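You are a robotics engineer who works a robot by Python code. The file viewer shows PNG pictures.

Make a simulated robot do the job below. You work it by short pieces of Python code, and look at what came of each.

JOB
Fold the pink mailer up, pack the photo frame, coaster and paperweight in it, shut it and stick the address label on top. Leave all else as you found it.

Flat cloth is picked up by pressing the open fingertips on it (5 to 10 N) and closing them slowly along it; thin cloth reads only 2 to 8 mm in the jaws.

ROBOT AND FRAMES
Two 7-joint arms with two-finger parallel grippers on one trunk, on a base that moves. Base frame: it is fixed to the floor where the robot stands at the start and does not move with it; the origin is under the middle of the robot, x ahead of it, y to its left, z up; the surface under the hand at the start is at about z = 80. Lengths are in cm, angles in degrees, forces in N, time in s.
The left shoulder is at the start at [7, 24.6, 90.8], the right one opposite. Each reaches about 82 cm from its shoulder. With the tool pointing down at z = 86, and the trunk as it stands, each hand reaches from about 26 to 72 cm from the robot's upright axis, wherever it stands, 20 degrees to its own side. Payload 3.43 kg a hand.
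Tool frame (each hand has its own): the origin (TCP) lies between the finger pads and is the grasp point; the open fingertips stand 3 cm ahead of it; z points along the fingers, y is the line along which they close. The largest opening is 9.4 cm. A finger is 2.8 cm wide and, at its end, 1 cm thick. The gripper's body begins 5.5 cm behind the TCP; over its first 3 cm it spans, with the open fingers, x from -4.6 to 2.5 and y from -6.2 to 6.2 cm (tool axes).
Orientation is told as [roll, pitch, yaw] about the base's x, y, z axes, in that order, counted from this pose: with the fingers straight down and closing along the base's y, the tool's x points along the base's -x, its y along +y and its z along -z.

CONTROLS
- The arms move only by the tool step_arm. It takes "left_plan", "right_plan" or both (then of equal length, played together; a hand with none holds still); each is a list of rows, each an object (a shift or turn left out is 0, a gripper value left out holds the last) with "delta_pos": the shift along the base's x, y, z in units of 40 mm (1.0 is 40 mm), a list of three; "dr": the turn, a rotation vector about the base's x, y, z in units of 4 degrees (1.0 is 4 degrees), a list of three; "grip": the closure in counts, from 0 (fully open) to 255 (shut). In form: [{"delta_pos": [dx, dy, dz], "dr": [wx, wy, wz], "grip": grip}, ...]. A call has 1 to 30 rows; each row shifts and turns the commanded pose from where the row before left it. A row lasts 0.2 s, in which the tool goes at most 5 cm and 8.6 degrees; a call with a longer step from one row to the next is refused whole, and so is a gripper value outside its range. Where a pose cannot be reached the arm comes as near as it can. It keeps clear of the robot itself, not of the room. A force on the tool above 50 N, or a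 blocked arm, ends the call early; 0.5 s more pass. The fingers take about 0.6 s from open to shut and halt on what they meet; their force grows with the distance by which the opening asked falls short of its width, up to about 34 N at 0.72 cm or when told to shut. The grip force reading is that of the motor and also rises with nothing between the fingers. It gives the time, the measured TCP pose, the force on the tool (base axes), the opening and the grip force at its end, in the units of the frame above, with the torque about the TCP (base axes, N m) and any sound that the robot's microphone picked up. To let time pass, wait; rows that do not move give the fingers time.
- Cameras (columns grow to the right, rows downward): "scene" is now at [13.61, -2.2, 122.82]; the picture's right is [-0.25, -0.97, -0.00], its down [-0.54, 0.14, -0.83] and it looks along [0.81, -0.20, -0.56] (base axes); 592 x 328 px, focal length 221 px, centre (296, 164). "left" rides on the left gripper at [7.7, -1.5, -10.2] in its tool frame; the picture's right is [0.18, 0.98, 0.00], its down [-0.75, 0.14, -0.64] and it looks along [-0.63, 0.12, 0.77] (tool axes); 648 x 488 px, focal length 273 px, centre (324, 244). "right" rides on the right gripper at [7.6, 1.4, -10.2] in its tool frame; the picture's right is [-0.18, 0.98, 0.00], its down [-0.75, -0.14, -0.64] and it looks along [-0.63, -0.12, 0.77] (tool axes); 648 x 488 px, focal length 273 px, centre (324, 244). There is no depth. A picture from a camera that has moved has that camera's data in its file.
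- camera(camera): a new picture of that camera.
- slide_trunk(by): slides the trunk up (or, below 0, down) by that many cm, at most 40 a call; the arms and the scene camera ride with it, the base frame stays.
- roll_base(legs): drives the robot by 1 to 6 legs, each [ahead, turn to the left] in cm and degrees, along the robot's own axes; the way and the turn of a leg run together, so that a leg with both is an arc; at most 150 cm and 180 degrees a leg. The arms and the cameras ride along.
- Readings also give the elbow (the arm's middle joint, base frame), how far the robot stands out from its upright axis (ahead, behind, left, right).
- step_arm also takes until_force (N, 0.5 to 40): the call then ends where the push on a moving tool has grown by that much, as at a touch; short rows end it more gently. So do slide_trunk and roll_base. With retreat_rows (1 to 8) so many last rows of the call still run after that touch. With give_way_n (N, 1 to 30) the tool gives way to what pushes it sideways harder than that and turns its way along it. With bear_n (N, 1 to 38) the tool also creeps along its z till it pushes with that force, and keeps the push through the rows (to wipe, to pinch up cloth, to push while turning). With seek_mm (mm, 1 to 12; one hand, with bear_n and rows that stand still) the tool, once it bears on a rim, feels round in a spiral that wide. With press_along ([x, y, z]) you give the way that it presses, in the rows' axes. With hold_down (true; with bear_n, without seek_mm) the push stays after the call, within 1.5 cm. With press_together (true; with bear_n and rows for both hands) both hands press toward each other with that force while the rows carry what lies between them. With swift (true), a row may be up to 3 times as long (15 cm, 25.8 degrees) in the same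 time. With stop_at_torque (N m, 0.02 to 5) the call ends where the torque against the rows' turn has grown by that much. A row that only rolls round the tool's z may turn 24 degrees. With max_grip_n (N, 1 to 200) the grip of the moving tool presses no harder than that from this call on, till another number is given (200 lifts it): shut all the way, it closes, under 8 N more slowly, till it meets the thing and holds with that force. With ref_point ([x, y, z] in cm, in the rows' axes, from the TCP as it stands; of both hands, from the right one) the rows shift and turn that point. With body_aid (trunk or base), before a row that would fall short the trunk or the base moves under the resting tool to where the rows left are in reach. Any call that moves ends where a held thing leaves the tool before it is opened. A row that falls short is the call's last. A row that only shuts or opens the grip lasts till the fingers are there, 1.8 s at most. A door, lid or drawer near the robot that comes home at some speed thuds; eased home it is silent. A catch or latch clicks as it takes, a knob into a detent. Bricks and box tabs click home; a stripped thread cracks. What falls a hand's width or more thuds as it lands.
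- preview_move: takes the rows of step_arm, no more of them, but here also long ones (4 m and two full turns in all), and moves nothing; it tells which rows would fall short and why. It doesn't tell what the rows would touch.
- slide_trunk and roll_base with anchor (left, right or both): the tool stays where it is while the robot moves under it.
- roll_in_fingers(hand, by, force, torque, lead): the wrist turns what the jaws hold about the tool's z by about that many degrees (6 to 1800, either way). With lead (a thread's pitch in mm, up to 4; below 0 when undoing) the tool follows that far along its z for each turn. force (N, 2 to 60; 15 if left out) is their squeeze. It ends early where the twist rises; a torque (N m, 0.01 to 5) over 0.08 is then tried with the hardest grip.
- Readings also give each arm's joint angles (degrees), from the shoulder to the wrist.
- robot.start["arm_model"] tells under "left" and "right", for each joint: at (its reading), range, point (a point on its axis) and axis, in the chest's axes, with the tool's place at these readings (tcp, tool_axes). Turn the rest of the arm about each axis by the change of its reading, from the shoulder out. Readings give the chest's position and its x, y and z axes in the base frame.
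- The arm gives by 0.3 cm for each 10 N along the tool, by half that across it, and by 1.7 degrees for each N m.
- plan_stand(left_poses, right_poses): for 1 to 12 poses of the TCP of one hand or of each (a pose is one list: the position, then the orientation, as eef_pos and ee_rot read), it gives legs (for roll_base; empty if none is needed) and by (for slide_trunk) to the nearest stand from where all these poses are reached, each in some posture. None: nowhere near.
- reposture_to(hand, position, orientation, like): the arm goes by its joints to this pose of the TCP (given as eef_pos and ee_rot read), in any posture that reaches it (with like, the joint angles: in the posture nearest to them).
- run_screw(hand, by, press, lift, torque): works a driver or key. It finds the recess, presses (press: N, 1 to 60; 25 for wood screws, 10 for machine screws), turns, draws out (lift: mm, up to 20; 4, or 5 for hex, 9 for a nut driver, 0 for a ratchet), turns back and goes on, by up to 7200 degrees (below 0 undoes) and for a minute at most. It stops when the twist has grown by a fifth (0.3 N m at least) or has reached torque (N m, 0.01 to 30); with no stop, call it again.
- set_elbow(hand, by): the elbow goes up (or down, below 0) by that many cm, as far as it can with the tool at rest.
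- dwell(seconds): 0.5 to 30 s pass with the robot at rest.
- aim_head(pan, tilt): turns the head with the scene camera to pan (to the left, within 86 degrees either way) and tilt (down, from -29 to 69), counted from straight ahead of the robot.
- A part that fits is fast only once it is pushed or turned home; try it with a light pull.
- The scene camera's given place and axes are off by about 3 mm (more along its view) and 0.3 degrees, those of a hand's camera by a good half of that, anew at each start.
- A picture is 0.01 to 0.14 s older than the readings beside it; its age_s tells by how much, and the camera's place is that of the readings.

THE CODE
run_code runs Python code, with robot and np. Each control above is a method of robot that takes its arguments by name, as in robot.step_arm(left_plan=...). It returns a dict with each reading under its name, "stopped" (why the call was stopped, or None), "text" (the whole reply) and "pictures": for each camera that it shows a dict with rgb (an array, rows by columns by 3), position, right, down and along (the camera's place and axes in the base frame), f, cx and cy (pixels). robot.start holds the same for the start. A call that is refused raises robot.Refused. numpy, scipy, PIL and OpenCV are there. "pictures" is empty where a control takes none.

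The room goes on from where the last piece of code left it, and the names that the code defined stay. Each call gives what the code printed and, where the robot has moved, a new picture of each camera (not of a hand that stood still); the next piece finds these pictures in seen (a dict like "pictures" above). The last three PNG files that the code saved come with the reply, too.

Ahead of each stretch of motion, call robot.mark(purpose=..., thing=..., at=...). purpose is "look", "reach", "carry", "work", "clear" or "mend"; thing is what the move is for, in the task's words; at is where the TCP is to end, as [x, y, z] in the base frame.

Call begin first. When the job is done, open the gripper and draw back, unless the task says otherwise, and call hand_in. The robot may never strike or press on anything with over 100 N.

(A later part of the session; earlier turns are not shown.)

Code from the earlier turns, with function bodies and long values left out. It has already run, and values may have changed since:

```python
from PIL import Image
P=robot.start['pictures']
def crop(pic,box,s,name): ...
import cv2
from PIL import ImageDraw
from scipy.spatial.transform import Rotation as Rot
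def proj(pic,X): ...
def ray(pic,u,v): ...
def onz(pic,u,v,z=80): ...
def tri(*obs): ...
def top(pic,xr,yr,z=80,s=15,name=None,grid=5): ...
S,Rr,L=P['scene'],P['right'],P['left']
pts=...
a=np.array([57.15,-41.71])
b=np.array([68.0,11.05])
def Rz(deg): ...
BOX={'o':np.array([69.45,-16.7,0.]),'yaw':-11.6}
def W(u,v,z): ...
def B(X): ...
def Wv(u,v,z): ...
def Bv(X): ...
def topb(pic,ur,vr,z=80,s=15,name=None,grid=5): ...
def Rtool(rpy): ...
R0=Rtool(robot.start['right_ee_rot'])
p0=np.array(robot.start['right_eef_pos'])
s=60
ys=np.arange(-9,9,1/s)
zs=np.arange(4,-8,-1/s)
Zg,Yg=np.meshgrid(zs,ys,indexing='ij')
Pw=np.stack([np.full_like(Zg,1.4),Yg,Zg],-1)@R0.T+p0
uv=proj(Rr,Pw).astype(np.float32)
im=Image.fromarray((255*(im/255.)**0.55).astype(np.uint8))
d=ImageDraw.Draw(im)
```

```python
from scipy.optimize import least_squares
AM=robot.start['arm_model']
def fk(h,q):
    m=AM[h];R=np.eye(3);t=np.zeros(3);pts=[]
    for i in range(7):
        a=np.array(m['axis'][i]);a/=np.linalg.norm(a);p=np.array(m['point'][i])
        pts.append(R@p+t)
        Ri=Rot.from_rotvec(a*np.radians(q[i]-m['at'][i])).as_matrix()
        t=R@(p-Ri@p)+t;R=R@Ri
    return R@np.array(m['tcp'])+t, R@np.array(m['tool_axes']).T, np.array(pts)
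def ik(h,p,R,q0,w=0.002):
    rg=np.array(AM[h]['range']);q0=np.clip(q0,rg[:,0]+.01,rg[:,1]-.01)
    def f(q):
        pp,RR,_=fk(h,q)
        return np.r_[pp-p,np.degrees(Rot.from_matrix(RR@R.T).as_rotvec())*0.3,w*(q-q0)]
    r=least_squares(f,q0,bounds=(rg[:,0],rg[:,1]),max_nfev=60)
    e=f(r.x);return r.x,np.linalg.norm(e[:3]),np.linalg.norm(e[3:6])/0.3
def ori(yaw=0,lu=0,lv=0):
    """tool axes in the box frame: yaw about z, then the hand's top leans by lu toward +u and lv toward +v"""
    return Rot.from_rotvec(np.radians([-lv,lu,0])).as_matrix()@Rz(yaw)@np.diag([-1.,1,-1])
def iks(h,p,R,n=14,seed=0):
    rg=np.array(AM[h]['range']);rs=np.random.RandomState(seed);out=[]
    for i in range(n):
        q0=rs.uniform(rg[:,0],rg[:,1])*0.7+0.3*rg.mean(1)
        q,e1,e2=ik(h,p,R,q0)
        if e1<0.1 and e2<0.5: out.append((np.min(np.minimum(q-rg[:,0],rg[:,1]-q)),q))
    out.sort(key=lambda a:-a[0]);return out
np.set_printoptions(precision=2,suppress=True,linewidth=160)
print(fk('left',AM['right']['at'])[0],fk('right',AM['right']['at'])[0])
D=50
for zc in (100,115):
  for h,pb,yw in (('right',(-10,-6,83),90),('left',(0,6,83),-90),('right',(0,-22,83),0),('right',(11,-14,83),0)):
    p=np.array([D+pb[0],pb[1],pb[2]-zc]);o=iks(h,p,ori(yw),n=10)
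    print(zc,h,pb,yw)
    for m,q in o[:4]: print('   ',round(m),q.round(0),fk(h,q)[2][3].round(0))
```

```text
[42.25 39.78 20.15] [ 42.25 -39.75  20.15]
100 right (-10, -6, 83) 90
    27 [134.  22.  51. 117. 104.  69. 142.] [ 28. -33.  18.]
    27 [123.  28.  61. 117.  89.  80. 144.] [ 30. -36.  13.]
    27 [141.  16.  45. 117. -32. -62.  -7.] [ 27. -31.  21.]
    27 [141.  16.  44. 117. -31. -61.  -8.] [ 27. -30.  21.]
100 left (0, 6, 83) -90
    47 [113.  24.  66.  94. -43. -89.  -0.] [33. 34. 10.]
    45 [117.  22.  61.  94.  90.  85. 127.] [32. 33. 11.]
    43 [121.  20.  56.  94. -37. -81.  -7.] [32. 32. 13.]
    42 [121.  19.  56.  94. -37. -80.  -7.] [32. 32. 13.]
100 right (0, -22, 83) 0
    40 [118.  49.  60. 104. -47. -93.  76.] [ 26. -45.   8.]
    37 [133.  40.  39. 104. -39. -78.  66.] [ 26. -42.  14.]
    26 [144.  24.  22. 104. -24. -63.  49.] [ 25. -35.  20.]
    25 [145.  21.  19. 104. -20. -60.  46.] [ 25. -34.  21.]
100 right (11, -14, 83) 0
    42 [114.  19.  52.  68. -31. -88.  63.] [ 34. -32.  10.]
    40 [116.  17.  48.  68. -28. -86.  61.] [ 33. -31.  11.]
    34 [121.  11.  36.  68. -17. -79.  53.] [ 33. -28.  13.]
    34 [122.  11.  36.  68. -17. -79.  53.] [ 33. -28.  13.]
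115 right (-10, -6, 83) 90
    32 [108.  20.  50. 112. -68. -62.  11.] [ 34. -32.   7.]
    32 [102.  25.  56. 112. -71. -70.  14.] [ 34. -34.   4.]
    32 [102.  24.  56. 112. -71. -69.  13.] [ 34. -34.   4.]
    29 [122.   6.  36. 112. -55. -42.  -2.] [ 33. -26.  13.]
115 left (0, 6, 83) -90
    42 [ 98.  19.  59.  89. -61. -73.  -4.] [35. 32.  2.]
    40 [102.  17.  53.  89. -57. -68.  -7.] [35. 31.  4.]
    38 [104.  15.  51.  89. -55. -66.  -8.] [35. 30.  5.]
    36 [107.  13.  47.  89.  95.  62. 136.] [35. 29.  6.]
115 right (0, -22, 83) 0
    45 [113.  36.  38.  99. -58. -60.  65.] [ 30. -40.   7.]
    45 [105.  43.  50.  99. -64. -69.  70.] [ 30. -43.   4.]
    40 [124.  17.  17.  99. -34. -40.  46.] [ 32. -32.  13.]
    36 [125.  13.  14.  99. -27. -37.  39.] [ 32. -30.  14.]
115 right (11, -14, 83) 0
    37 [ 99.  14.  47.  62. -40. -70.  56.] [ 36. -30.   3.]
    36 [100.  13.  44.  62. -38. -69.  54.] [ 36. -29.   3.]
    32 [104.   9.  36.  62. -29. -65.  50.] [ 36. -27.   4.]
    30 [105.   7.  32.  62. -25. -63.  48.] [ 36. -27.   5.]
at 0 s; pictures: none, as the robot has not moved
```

```python
ST={}
def upd(r,show=True):
    ST.update({k:v for k,v in r.items() if k!='pictures'})
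    if show: status(r)
    return r
def pose(h):
    """TCP position and tool axes in the box frame"""
    return B(ST[h+'_eef_pos']), Rz(BOX['yaw']).T@Rtool(ST[h+'_ee_rot'])
def status(r=None):
    r=r or ST
    print('t',r.get('t'),'stopped:',r.get('stopped'))
    for h in('left','right'):
        p,R=pose(h)
        print(' ',h,'p',p,'z',R[:,2],'x',R[:,0],'F',Bv(ST[h+'_contact_force']).round(1),'w',ST[h+'_gripper_width'],'g',ST[h+'_finger_force'],'q',np.round(ST[h+'_joint angles']).astype(int).tolist())
    known=('t:','left_','right_','trunk travel','robot x','stands out','chest ','head pan')
    for l in r.get('text','').splitlines():
        if l.strip() and (not l.startswith(known) or 'mean' in l): print('  >',l)
upd(robot.start,False)
robot.mark(purpose='reach',thing='pink mailer',at=[61,-12,121])
upd(robot.slide_trunk(by=14),False)
r=upd(robot.roll_base(legs=[[3,-11.4],[18.5,0]]),False)
r=upd(robot.aim_head(pan=0,tilt=50))
print(r['text'])
```

```text
t 6.2 stopped: None
  left p [ -7.42   0.08 121.35] z [ 0.   -0.01 -1.  ] x [-1.   -0.01 -0.  ] F [-0.6 -0.3 -0.6] w 9.41 g 0.3 q [146, 2, 73, 60, 94, 135, -172]
  right p [ -7.28 -36.72 124.93] z [ 0.  0. -1.] x [-1.   -0.01  0.  ] F [-0.4  0.5  0.2] w 9.41 g 0.1 q [170, -4, -33, 69, 57, -131, 18]
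t: 6.2
left_eef_pos: [62.2, -15.13, 121.35]
left_ee_rot: [-0.5, -0.2, -10.8]
left_contact_force: [-0.7, -0.2, -0.6]
left_torque: [0.01, 0.03, 0.0]
left_gripper_width: 9.41
left_finger_force: 0.3
left_joint angles: [145.5, 1.9, 72.7, 59.8, 94.4, 135.4, -172.5]
left_elbow: [49.48, 13.72, 128.26]
right_eef_pos: [54.93, -51.21, 124.93]
right_ee_rot: [0.0, 0.0, -11.3]
right_contact_force: [-0.3, 0.6, 0.2]
right_torque: [0.01, -0.01, -0.05]
right_gripper_width: 9.41
right_finger_force: 0.1
right_joint angles: [169.6, -4.0, -33.4, 69.0, 57.3, -131.4, 17.7]
right_elbow: [31.16, -30.51, 132.8]
trunk travel left (down, up): [-62.8, 21.2]
robot x, y, heading: [21.05, -3.86, -11.0]
stands out: [47.8, 27.2, 30.9, 46.0]
chest position: [21.27, -3.91, 104.69]
chest axes: [[0.9807, -0.1954, -0.0001], [0.1954, 0.9807, 0.0001], [0.0001, -0.0002, 1.0]]
head pan, tilt: [0.0, 49.9]
at 6 s; pictures: scene, right, left
```

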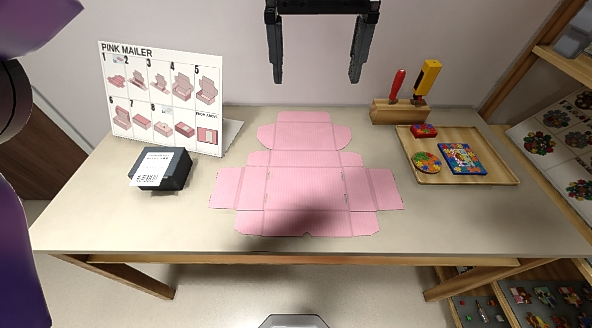

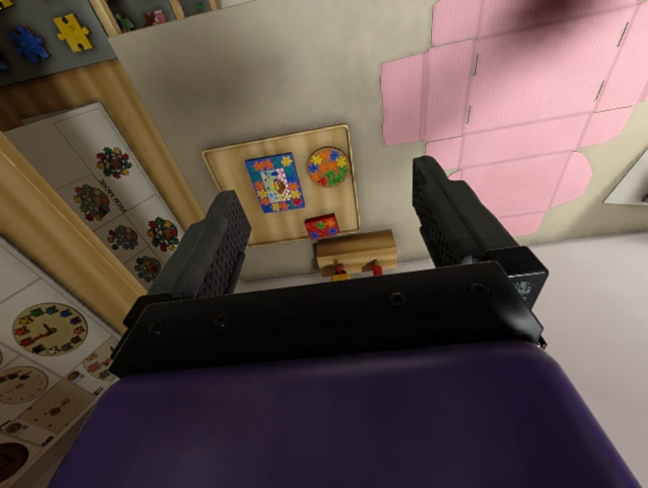

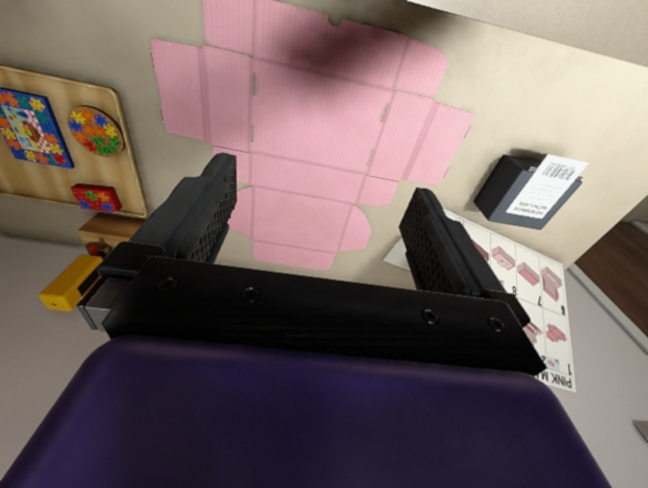

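```python
def snap(cam,n=1):
    ps=[robot.camera(camera=cam)['pictures'][cam] for i in range(n)]
    p=dict(ps[-1]);p['rgb']=np.mean([q['rgb'].astype(float) for q in ps],0).round().astype(np.uint8);return p
S1=snap('scene',4);R1=snap('right',3);L1=snap('left',3)
crop(S1,(92,35,245,195),8,'a.png')
i1=topb(R1,(-20,40),(-65,32),s=14);i1.save('b.png')
i2=topb(L1,(-20,40),(-65,50),s=14);i2.save('c.png')
```

```text
at 6 s; pictures: a.png, b.png, c.png
```

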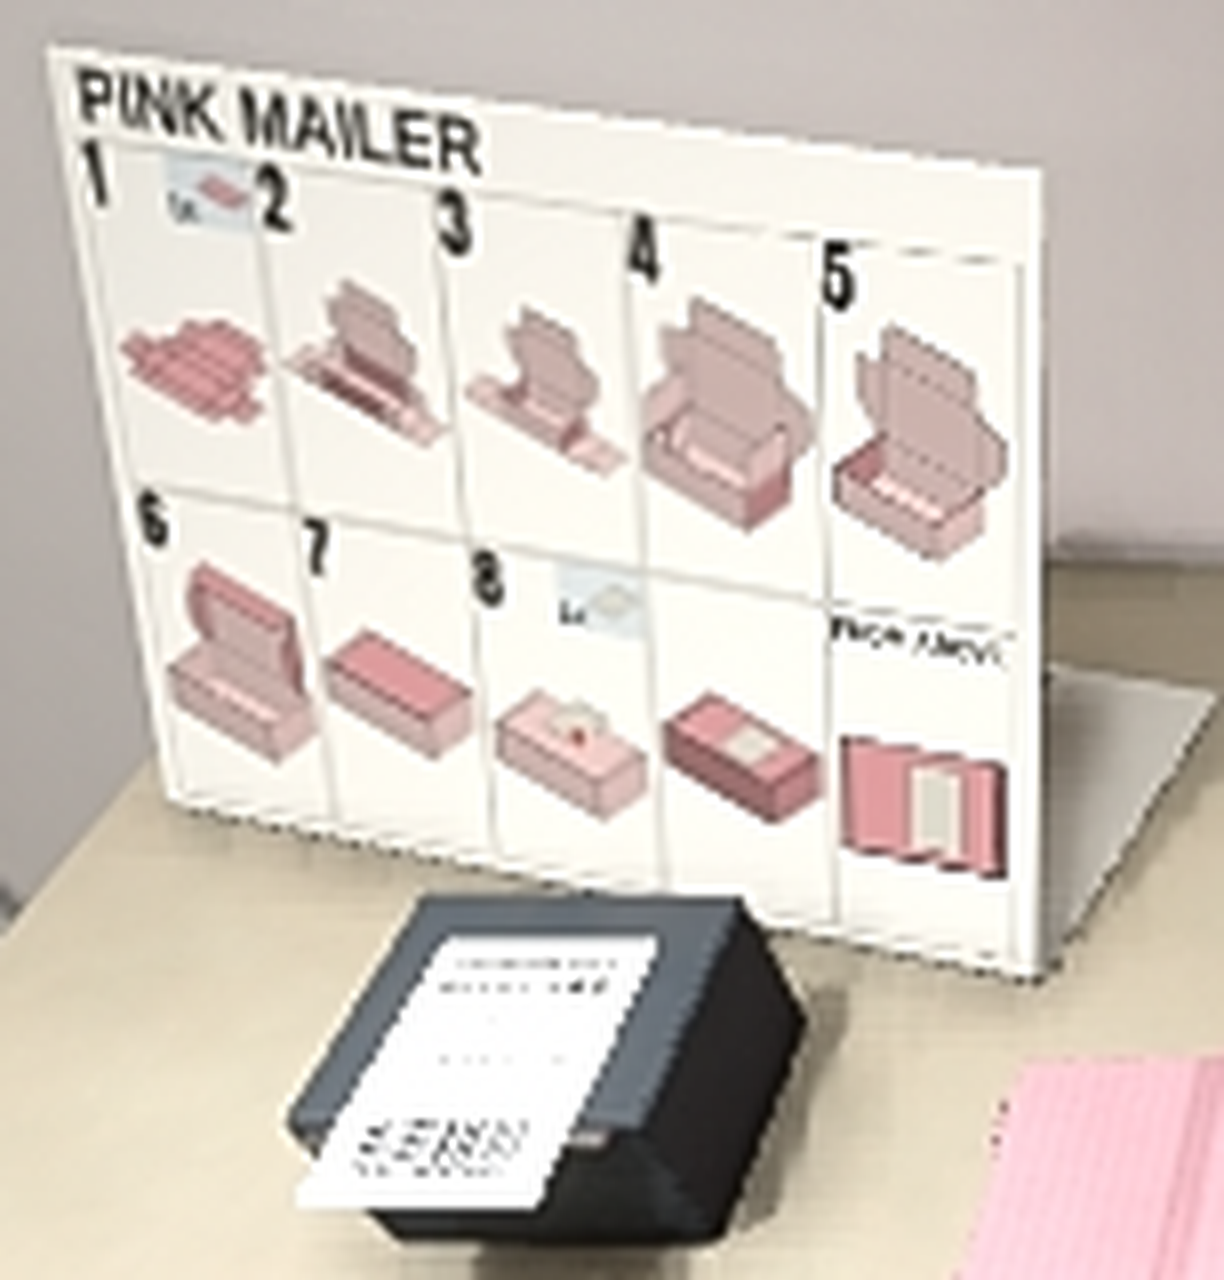

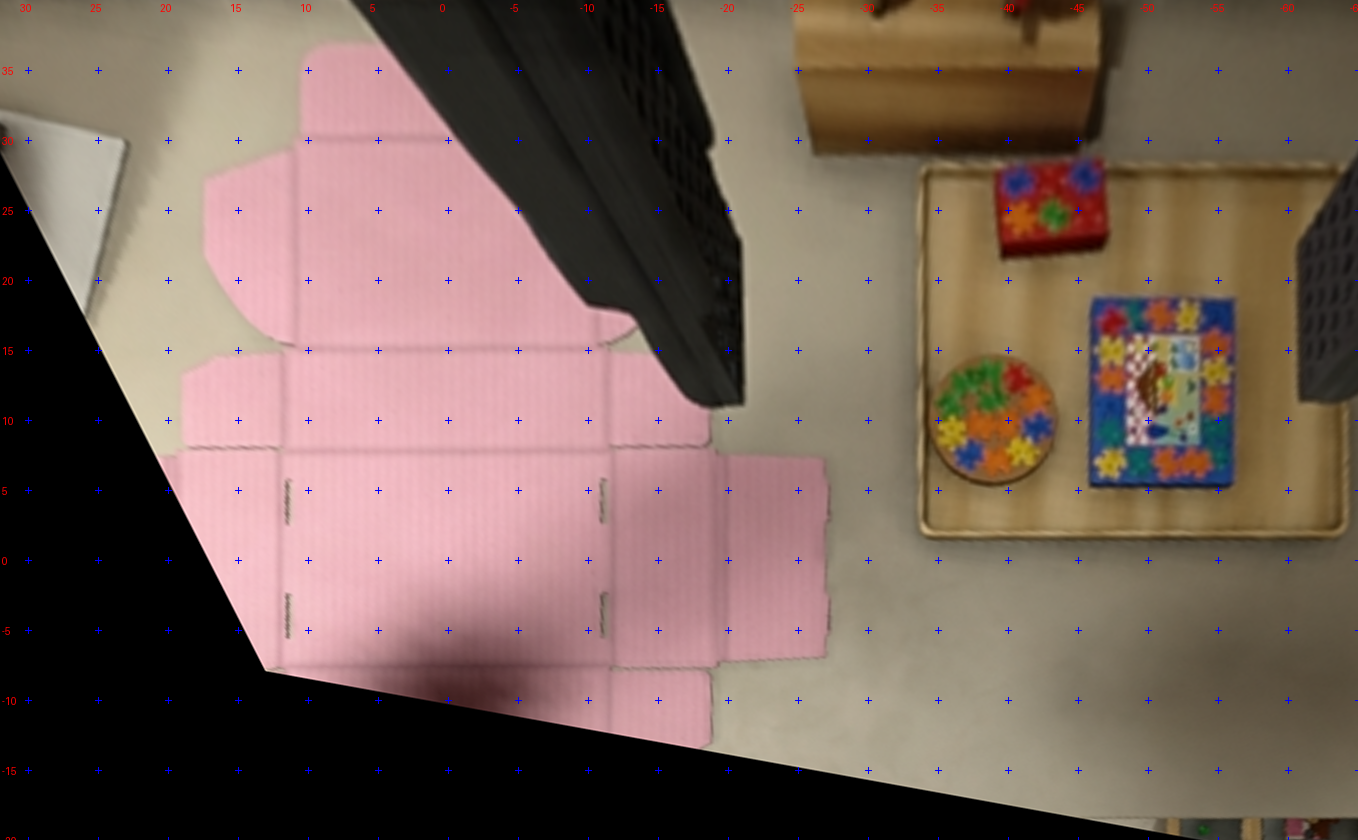

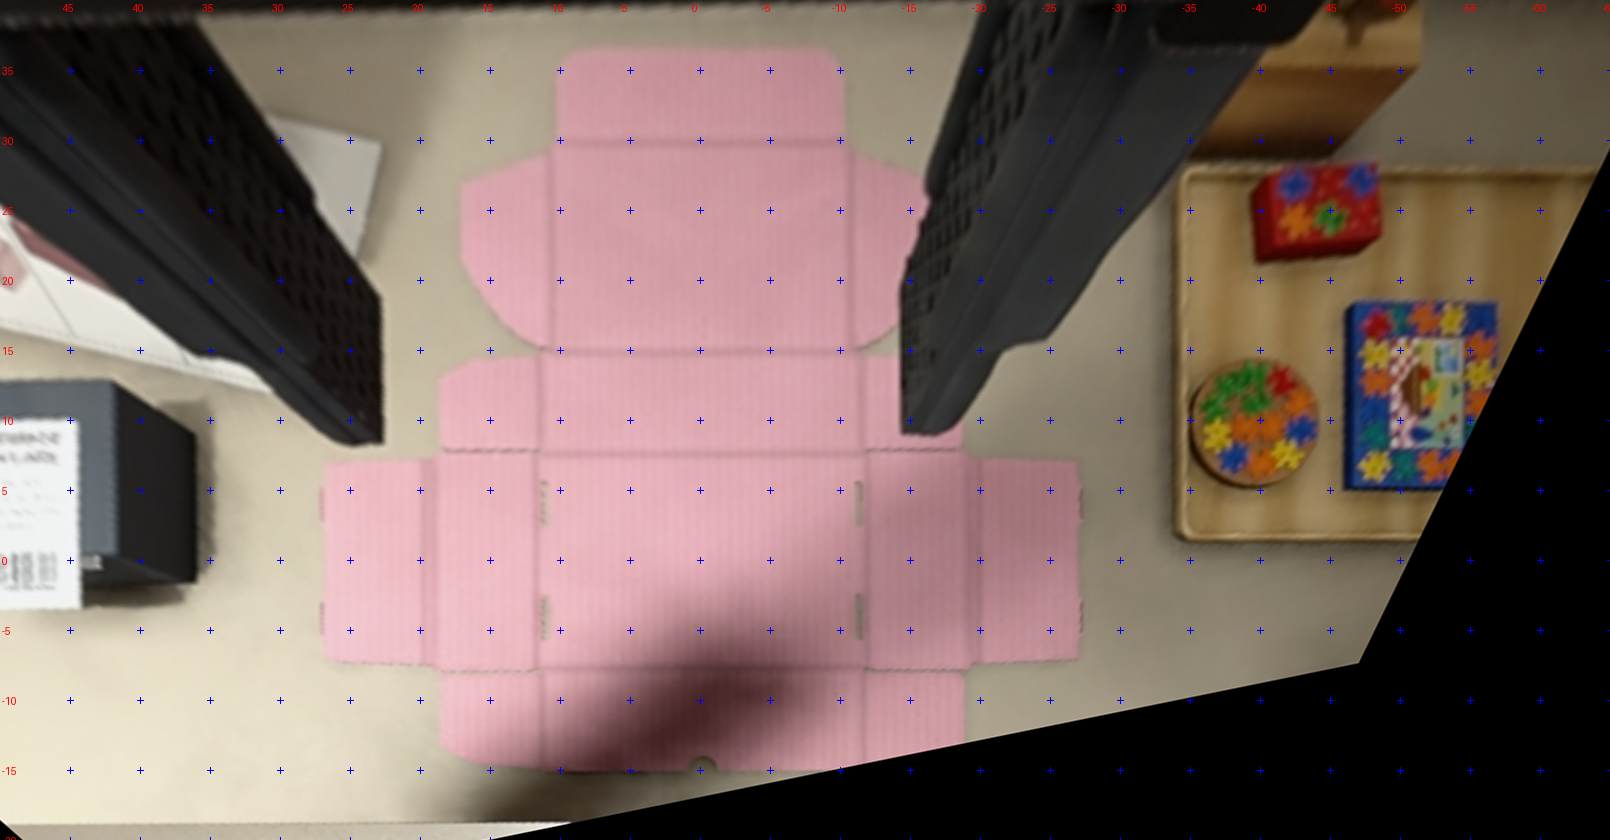

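```python
from scipy.spatial.transform import Slerp
GR={'left':0,'right':0}
def cnt(w): return float(np.clip(255*(1-w/9.41),0,255))
def rpy_of(Rb): return Rot.from_matrix(Rz(BOX['yaw'])@Rb@np.diag([-1.,1,-1])).as_euler('xyz',degrees=True)
def sample(h,wps,n=None,v=3.5,w=7.,smooth=0.,start=None):
    """wps: (p,R,width) in the box frame, None keeps the last. Gives the poses of the rows."""
    p0,R0=start or pose(h);ps=[p0];Rs=[R0];gs=[GR[h]]
    for wp in wps:
        wp=tuple(wp)+(None,)*(3-len(wp))
        ps.append(ps[-1] if wp[0] is None else np.array(wp[0],float));Rs.append(Rs[-1] if wp[1] is None else wp[1]);gs.append(gs[-1] if wp[2] is None else cnt(wp[2]))
    ps=np.array(ps);rs=Rot.from_matrix(np.array(Rs));gs=np.array(gs,float)
    c=np.maximum.reduce([np.linalg.norm(np.diff(ps,axis=0),axis=1)/v,np.degrees((rs[1:]*rs[:-1].inv()).magnitude())/w,np.abs(np.diff(gs))/70,np.full(len(wps),1e-3)])
    s=np.r_[0,np.cumsum(c)];N=n or max(1,int(np.ceil(s[-1]-1e-6)))
    t=np.linspace(0,s[-1],N+1)
    Pp=np.stack([np.interp(t,s,ps[:,i]) for i in range(3)],1);RR=Slerp(s,rs)(np.clip(t,0,s[-1]));G=np.interp(t,s,gs)
    if smooth and N>2: Pp[1:-1]=(1-smooth)*Pp[1:-1]+smooth*(Pp[:-2]+Pp[2:])/2
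    return Pp,RR,G
def torows(Pp,RR,G,grip=True):
    rows=[]
    for i in range(1,len(Pp)):
        r={'delta_pos':(Wv(*(Pp[i]-Pp[i-1]))/4).tolist(),'dr':(Wv(*np.degrees((RR[i]*RR[i-1].inv()).as_rotvec()))/4).tolist()}
        if grip: r['grip']=int(round(G[i]))
        rows.append(r)
    return rows
def plans(left=None,right=None,still=0,n=None,**k):
    d={h:w for h,w in(('left',left),('right',right)) if w is not None}
    N=n or max(len(sample(h,w,**k)[0])-1 for h,w in d.items())
    out={}
    for h,w in d.items():
        g=any(len(x)>2 and x[2] is not None for x in w)
        out[h+'_plan']=torows(*sample(h,w,n=N,**k),grip=g)+[{'delta_pos':[0,0,0]} for i in range(still)]
    return out
def prev(left=None,right=None,**k):
    pl=plans(left,right,**k);print(len(list(pl.values())[0]),'rows');print(robot.preview_move(**pl)['text'])
def go(left=None,right=None,v=3.5,w=7.,smooth=0.,n=None,still=0,show=True,**kw):
    pl=plans(left,right,v=v,w=w,smooth=smooth,n=n,still=still);N=len(list(pl.values())[0])
    for i in range(0,N,30):
        ch={k:x[i:i+30] for k,x in pl.items()}
        r=upd(robot.step_arm(**ch,**kw),False)
        for k,x in ch.items():
            gs=[y['grip'] for y in x if 'grip' in y]
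            if gs: GR[k[:-5]]=gs[-1]
        if r['stopped']: break
    if show: status(r)
    return r
def mark(purpose,thing,p): robot.mark(purpose=purpose,thing=thing,at=np.round(W(*p),1).tolist())
def tcp(tip,R,w=0,side=0,x=0):
    """TCP that puts the inner edge of one fingertip (side = +1/-1 along tool y) at tip"""
    return np.array(tip,float)-R@np.array([x,side*w/2,3.0])
def tip(h,side=0,x=0):
    p,R=pose(h);return p+R@np.array([x,side*ST[h+'_gripper_width']/2,3.0])
RL=ori(0,lu=-12)
pL=tcp((0,5,92),RL)
def chest(Xb): 
    A=np.array(ST['chest axes']);return A@(W(*Xb)-np.array(ST['chest position']))
def chestR(Rb): return np.array(ST['chest axes'])@Rz(BOX['yaw'])@Rb
q,e1,e2=ik('left',chest(pL),chestR(RL),np.array([118,22,50,95,-45,-70,55.]));print(q,e1,e2,fk('left',q)[2][3])
mark('reach','pink mailer',pL)
r=upd(robot.reposture_to(hand='left',position=W(*pL).tolist(),orientation=rpy_of(RL).tolist(),like=q.tolist()))
```

```text
[137.48  11.95  52.51  98.55 -35.06 -72.05  85.18] 0.00025950292638423337 0.0019285405497187346 [27.79 28.33 20.03]
t 11.1 stopped: None
  left p [-0.63  4.97 94.95] z [ 0.21  0.   -0.98] x [-0.98  0.   -0.21] F [-0.6 -0.1 -0.4] w 9.41 g 0.1 q [138, 12, 52, 99, -35, -72, 85]
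  right p [ -7.29 -36.73 124.93] z [ 0.  0. -1.] x [-1.   -0.01  0.  ] F [-0.7 -0.2  1.2] w 9.41 g 0.0 q [170, -4, -34, 69, 57, -131, 18]
at 11 s; pictures: scene, left
```

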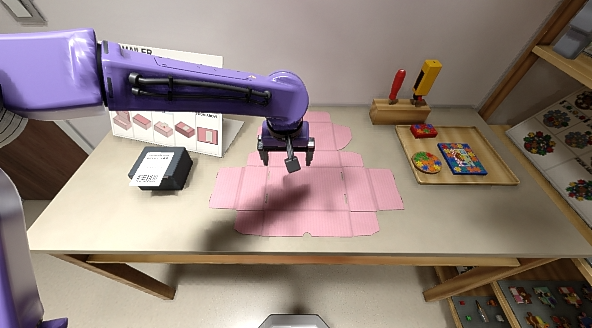

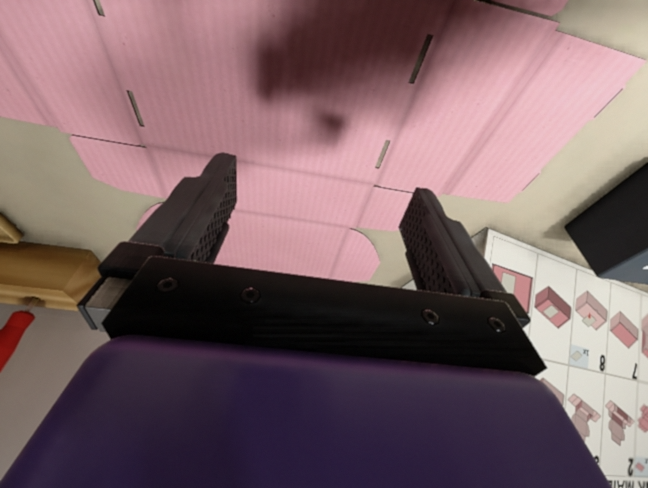

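```python
RR0=ori(90,lu=-3)
pR=tcp((-15.8,-8.3,81.5),RR0,9.41,+1)
Lw=[(tcp((0,5,81.2),RL),RL)]
Rw=[(pR+[0,-3,10],ori(80,lu=-3)),(pR,RR0)]
prev(Lw,Rw,v=4,w=8)
mark('reach','pink mailer front wall',pR)
r=go(Lw,Rw,v=4,w=8,smooth=.5)
```

```text
13 rows
right hand would fall short: row 2, 3, 4, 5, 6, 7, 8, 9, 10, 11, 12, 13 (row 2: the arm would meet the robot's body; short by 0.6 cm and 1.0 degrees; another posture of the arm reaches the last pose; with body_aid the robot looks for a place from which the rows are in reach)
t 12.6 stopped: None
  left p [-0.6   5.02 93.29] z [ 0.21  0.   -0.98] x [-0.98  0.   -0.21] F [-0.3  0.8  0.5] w 9.41 g 0.1 q [136, 11, 51, 100, -37, -69, 85]
  right p [ -7.95 -32.23 119.37] z [ 0.01 -0.01 -1.  ] x [-0.97 -0.25 -0.01] F [-0.  -0.3  0. ] w 9.41 g 0.1 q [170, -20, -40, 87, 62, -118, -10]
  > right hand out of reach, approached as far as the arm can: row 2 (row 2: the arm would meet the robot's body; short by 0.7 cm and 1.0 degrees)
  > left joints allow a turn about the tool's z of: [310.0, -120.0]
  > right joints allow a turn about the tool's z of: [0.0, -160.0]
at 13 s; pictures: scene, right, left
```

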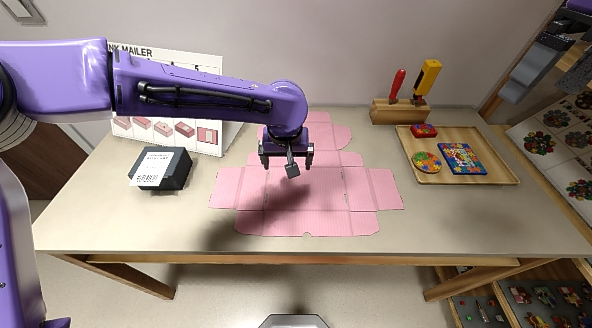

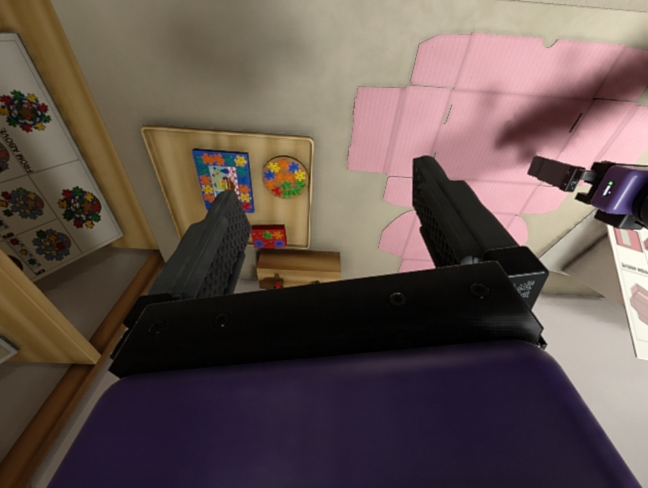

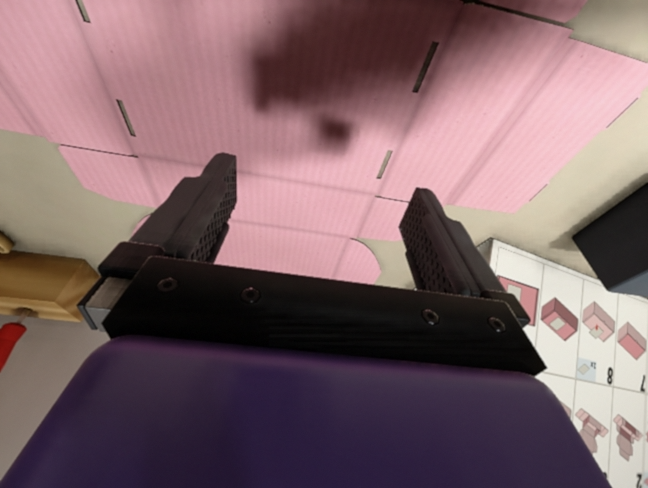

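```python
_go=go
def go(left=None,right=None,check=True,**k):
    if check:
        pl=plans(left,right,**{a:b for a,b in k.items() if a in('v','w','smooth','n')})
        t=robot.preview_move(**{a:b[:30] for a,b in pl.items()})['text']
        if 'short' in t and 'would fall short' in t: raise RuntimeError(t)
    return _go(left,right,**k)
pR1=pR+[0,-1.0,7]
q,e1,e2=ik('right',chest(pR1),chestR(RR0),np.array([122,28,60,115,-45,-75,0.]));print(q,e1,e2,fk('right',q)[2][3])
mark('reach','pink mailer front wall',pR1)
r=upd(robot.reposture_to(hand='right',position=W(*pR1).tolist(),orientation=rpy_of(RR0).tolist(),like=q.tolist()))
prev(Lw,[(pR,RR0)],v=3)
```

```text
[135.75  41.11  55.98 127.01 -42.01 -83.11   6.3 ] 0.0002902307442465489 0.0005435727380690633 [ 24.54 -41.8   15.64]
t 16.1 stopped: None
  left p [-0.59  5.05 93.29] z [ 0.21  0.   -0.98] x [-0.98  0.   -0.21] F [ 0.5  0.9 -0.6] w 9.41 g 0.1 q [136, 11, 51, 100, -37, -69, 85]
  right p [-11.25  -9.37  91.78] z [ 0.05  0.   -1.  ] x [-0. -1. -0.] F [-0.3  0.1 -0.5] w 9.41 g 0.0 q [139, 39, 53, 127, -41, -80, 4]
4 rows
every row is in reach
at 16 s; pictures: scene, right
```

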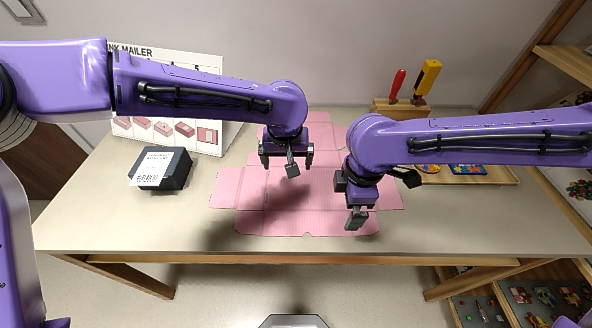

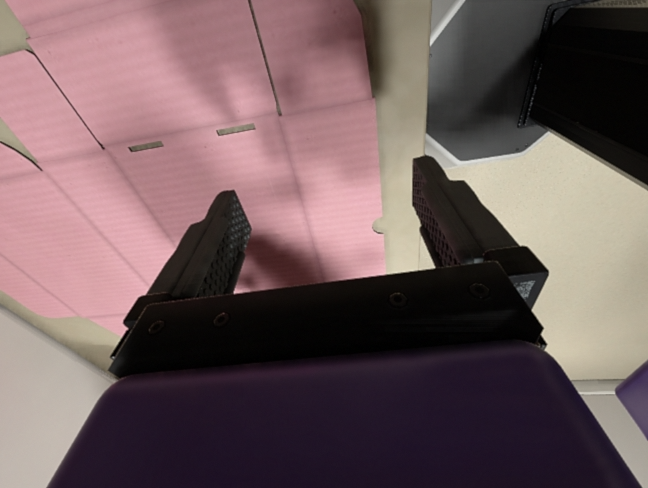

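```python
Rv=snap('right',2)
topb(Rv,(-21,12),(-25,3),z=80.1,s=35,name='a.png',grid=2)
mark('reach','pink mailer',tcp((0,5,80.3),RL))
r=go(Lw,[(pR,RR0)],v=2.5)
r=go([(tcp((0,5,79.6),RL),RL)],v=0.2,until_force=3)
print(tip('left',1,-1.4),tip('left',-1,-1.4),tip('left',1,1.4))
```

```text
t 17.4 stopped: None
  left p [-0.52  4.95 84.07] z [ 0.21  0.   -0.98] x [-0.98  0.   -0.21] F [-0.5 -0.1  0.5] w 9.41 g 0.0 q [128, 7, 46, 101, -50, -58, 89]
  right p [-11.38  -8.31  84.68] z [ 0.05  0.   -1.  ] x [-0. -1. -0.] F [-0.9 -0.1 -0.7] w 9.41 g 0.1 q [130, 35, 49, 127, -55, -70, 7]
  > left joints allow a turn about the tool's z of: [280.0, -110.0]
  > right joints allow a turn about the tool's z of: [240.0, -200.0]
t 19.0 stopped: stopped in row 6 (left hand): the force on the tool changed by as much as was asked; the commanded pose now lies on the row's line, as far along as the tool got
  left p [-0.72  5.07 83.49] z [ 0.21 -0.   -0.98] x [-0.98  0.   -0.21] F [0.3 0.5 0.3] w 9.41 g 0.1 q [128, 7, 46, 101, -50, -56, 89]
  right p [-11.35  -8.3   84.69] z [ 0.05  0.   -1.  ] x [ 0. -1. -0.] F [-0.2  0.3 -0.1] w 9.41 g 0.1 q [130, 35, 49, 127, -55, -70, 7]
  > left joints allow a turn about the tool's z of: [280.0, -110.0]
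  > stopped in row 6 (left hand): the force on the tool changed by as much as was asked; the commanded pose now lies on the row's line, as far along as the tool got
[ 1.28  9.77 80.85] [ 1.27  0.36 80.85] [-1.46  9.77 80.26]
at 19 s; pictures: scene, right, left, a.png
```

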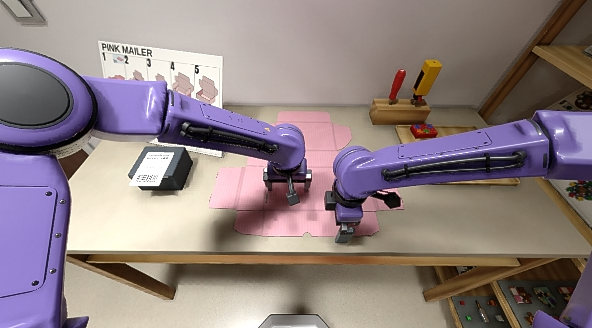

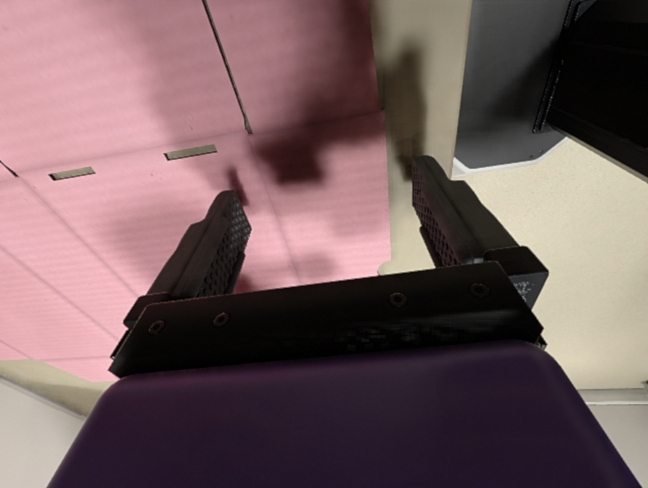

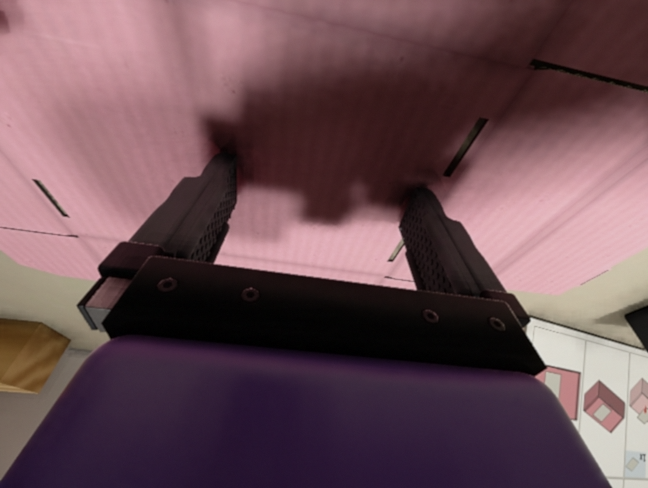

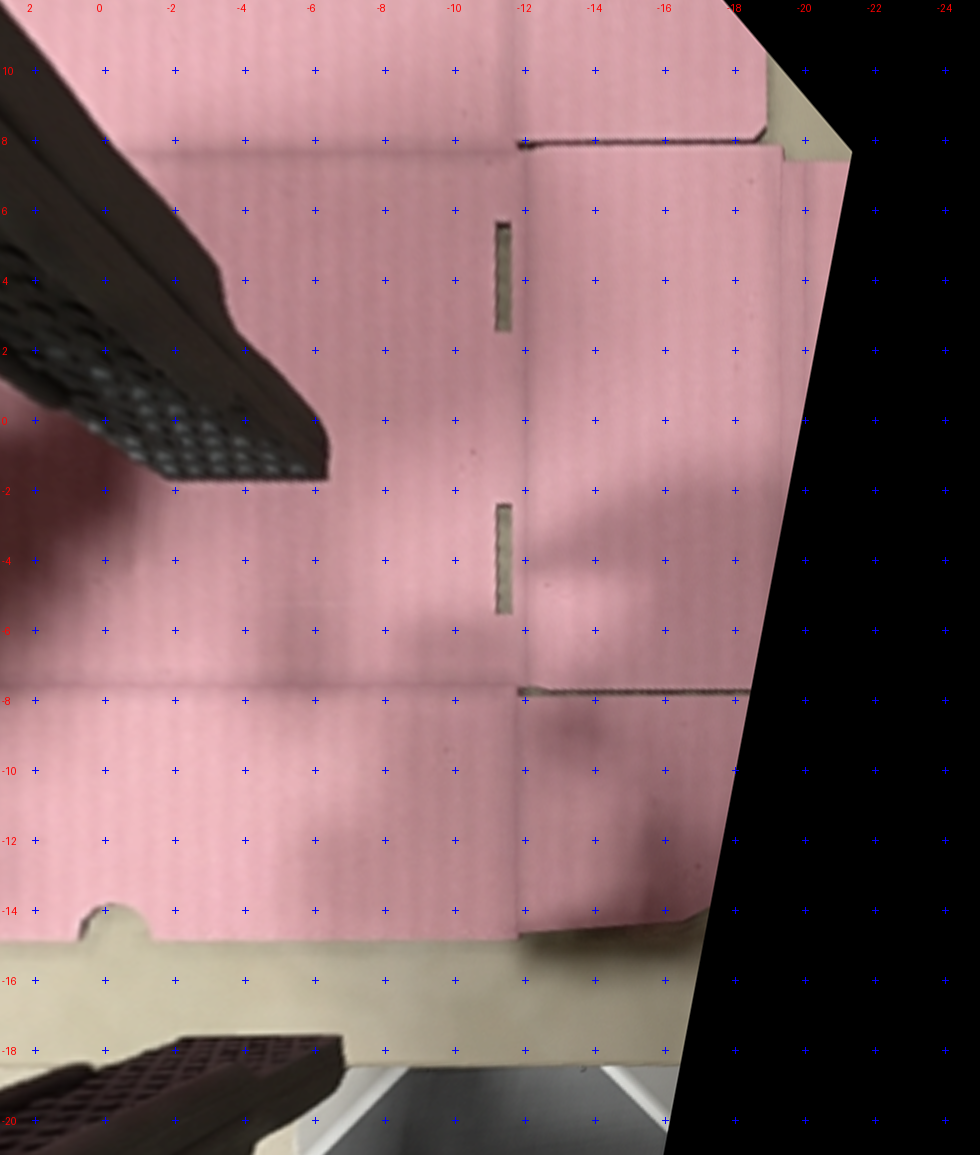

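```python
Z={'delta_pos':[0,0,0]}
def hold(h,n=15,along=(0,0,-1)):
    return upd(robot.step_arm(**{h+'_plan':[Z]*3},bear_n=n,hold_down=True,press_along=Wv(*along).tolist()))
mark('work','pink mailer',pose('left')[0])
r=hold('left',16)
mark('reach','pink mailer front wall',tcp((-15.25,-8.3,80),RR0,9.41,1))
r=go(right=[(tcp((-15.25,-8.3,80.5),RR0,9.41,1),RR0)],v=1.5,show=False)
r=go(right=[(tcp((-15.25,-8.3,79.6),RR0,9.41,1),RR0)],v=0.1,until_force=2.5,show=False)
print(r['text']);print(tip('right',1),tip('right',-1))
```

```text
t 19.8 stopped: None
  left p [-0.71  5.06 83.47] z [ 0.21 -0.   -0.98] x [-0.98  0.   -0.21] F [-0.7  1.5 16. ] w 9.4 g 0.1 q [127, 7, 46, 100, -50, -57, 88]
  right p [-11.45  -8.19  84.76] z [ 0.05  0.   -1.  ] x [-0. -1. -0.] F [ 0.3 -0.4  0.6] w 9.41 g 0.2 q [130, 35, 49, 127, -55, -70, 7]
  > left_mean force: [0.49, 1.0, 10.95]
  > right_mean force: [0.37, 0.11, -0.04]
  > left joints allow a turn about the tool's z of: [280.0, -110.0]
t: 22.9
left_eef_pos: [69.77, -11.6, 83.47]
left_ee_rot: [0.0, -12.0, -11.7]
left_contact_force: [0.5, 2.4, 15.5]
left_still pressing with: 16
left_torque: [0.05, 0.07, -0.19]
left_gripper_width: 9.4
left_finger_force: 0.0
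left_joint angles: [127.3, 6.8, 45.6, 100.3, -50.1, -56.6, 88.2]
left_elbow: [57.15, 15.4, 120.93]
right_eef_pos: [57.35, -22.65, 83.35]
right_ee_rot: [-2.9, -0.2, 78.5]
right_contact_force: [-0.1, 0.2, 0.5]
right_torque: [0.0, -0.03, 0.04]
right_gripper_width: 9.41
right_finger_force: 0.0
right_joint angles: [127.8, 33.6, 48.3, 125.6, -57.1, -68.2, 6.1]
right_elbow: [41.08, -47.44, 118.98]
right joints allow a turn about the tool's z of: [240.0, -190.0]
trunk travel left (down, up): [-62.8, 21.2]
robot x, y, heading: [21.05, -3.86, -11.0]
stands out: [52.4, 27.2, 32.5, 46.4]
chest position: [21.18, -3.9, 104.83]
chest axes: [[0.9807, -0.1954, 0.0014], [0.1954, 0.9807, -0.0002], [-0.0013, 0.0005, 1.0]]
head pan, tilt: [0.0, 49.9]
stopped in row 7 (right hand): the force on the tool changed by as much as was asked; the commanded pose now lies on the row's line, as far along as the tool got
[-15.2   -8.26  80.12] [-5.81 -8.24 80.59]
at 23 s; pictures: scene, right
```

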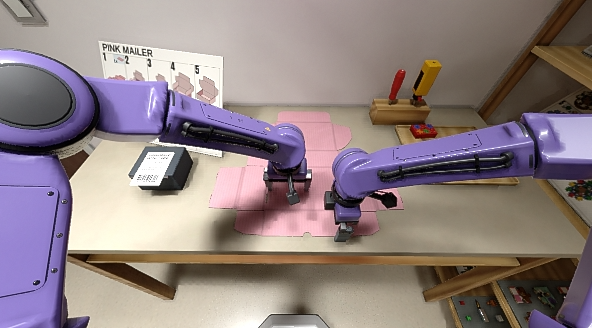

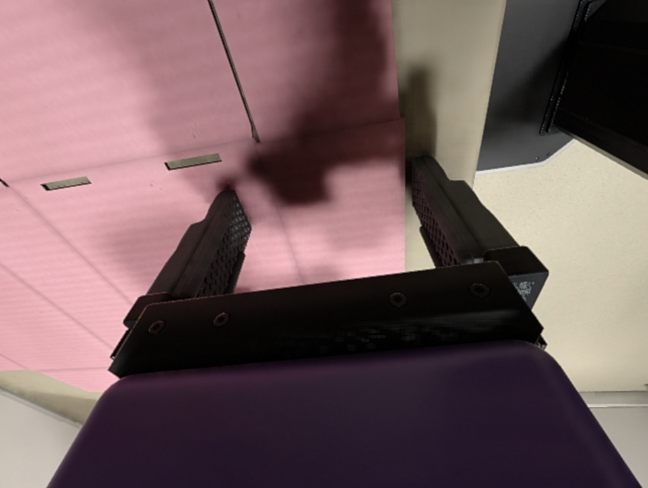

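```python
def rel(h,ds,**kw):
    rows=[{'delta_pos':(Wv(*d)/4).tolist()} for d in ds]
    return upd(robot.step_arm(**{h+'_plan':rows},**kw))
mark('work','pink mailer front wall',tcp((-14.7,-8.3,80.1),RR0,9.41,1))
r=rel('right',[(0.1,0,-0.03),(0.1,0,0)]+[(0.05,0,0)]*10,until_force=5)
print(tip('right',1))
def gam(pic,box,s,name,g=0.6):
    p=dict(pic);p['rgb']=(255*(pic['rgb']/255.)**g).astype(np.uint8);crop(p,box,s,name)
gam(snap('right',2),(340,100,480,280),6,'a.png')
```

```text
t 26.1 stopped: stopped in row 12 (right hand): the force on the tool changed by as much as was asked; the commanded pose now lies on the row's line, as far along as the tool got
  left p [-0.7   5.05 83.47] z [ 0.21 -0.   -0.98] x [-0.98  0.   -0.21] F [ 1.9  2.4 15.3] w 9.4 g 0.1 q [127, 7, 46, 100, -50, -57, 88]
  right p [-10.21  -8.39  83.31] z [ 0.05  0.   -1.  ] x [ 0. -1. -0.] F [-0.4 -0.8  0.9] w 9.41 g 0.1 q [127, 33, 48, 124, -56, -68, 5]
  > right joints allow a turn about the tool's z of: [240.0, -190.0]
  > stopped in row 12 (right hand): the force on the tool changed by as much as was asked; the commanded pose now lies on the row's line, as far along as the tool got
[-14.77  -8.4   80.1 ]
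at 26 s; pictures: scene, right, a.png
```

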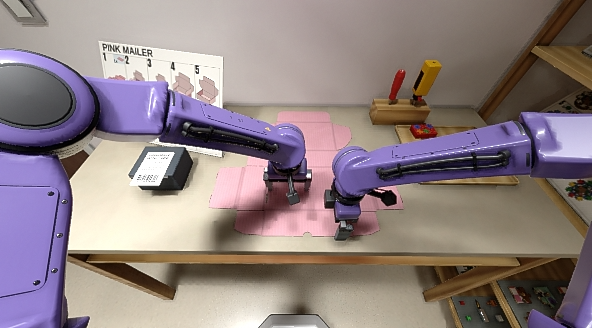

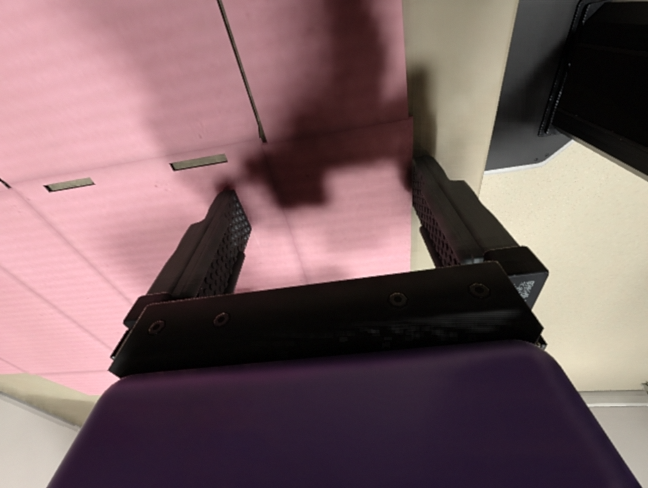

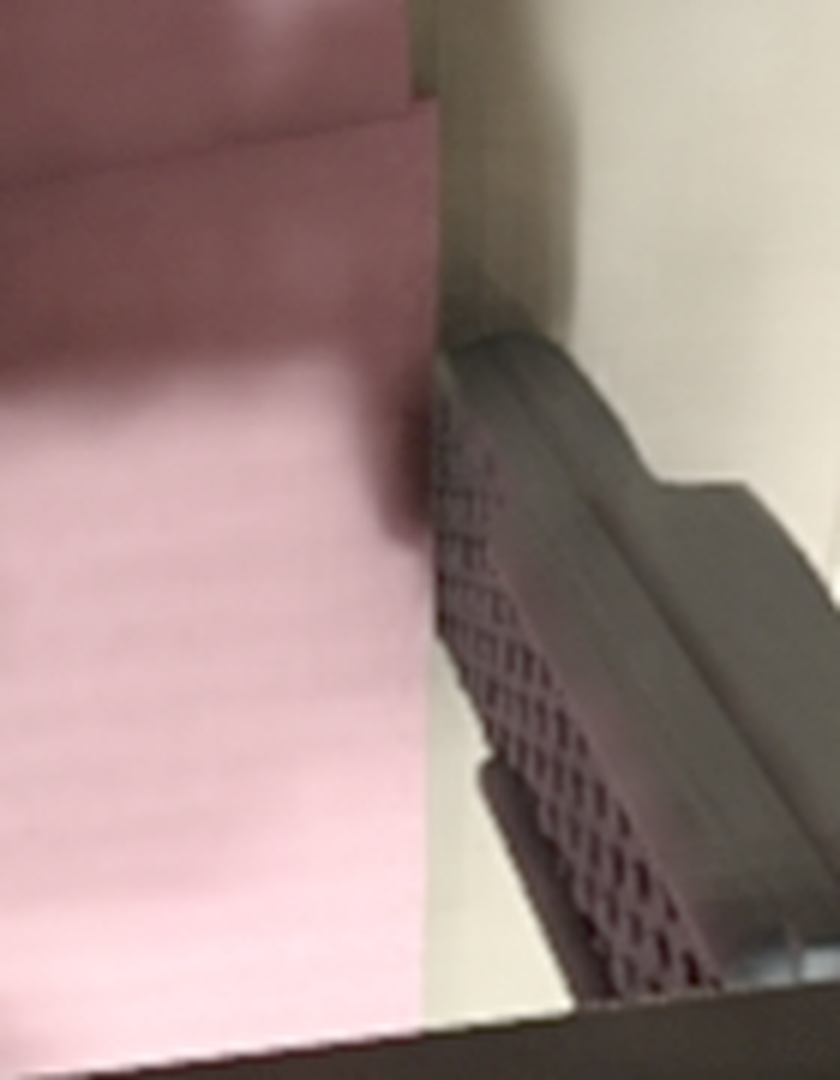

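```python
t0=tip('right',1);uc=-7.55;r0=uc-t0[0]-0.27
wps=[(tcp((uc-r0,t0[1],t0[2]),RR0,9.41,1),RR0)]
for a in (2,4,7,10,14,18,22):
    wps.append((tcp((uc-(r0-0.004*a)*np.cos(np.radians(a)),t0[1],t0[2]+r0*np.sin(np.radians(a))-0.005*a),RR0,9.41,1),RR0))
mark('work','pink mailer front wall',wps[-1][0])
r=go(right=wps,v=0.27,still=3)
print(tip('right',1))
gam(snap('right',2),(200,20,500,300),4,'a.png')
```

```text
t 29.1 stopped: None
  left p [-0.67  5.07 83.47] z [ 0.21  0.   -0.98] x [-0.98 -0.01 -0.21] F [ 3.3  2.3 15.6] w 9.4 g 0.0 q [128, 7, 45, 100, -50, -56, 89]
  right p [-9.2  -8.35 85.69] z [ 0.06  0.   -1.  ] x [ 0. -1. -0.] F [-0.7 -0.9 -0.6] w 9.41 g 0.0 q [130, 34, 50, 123, -52, -71, 3]
  > left_mean force: [2.89, 1.51, 15.32]
  > right_mean force: [0.25, -0.19, -0.15]
  > right joints allow a turn about the tool's z of: [240.0, -190.0]
[-13.72  -8.37  82.42]
at 29 s; pictures: scene, right, a.png
```

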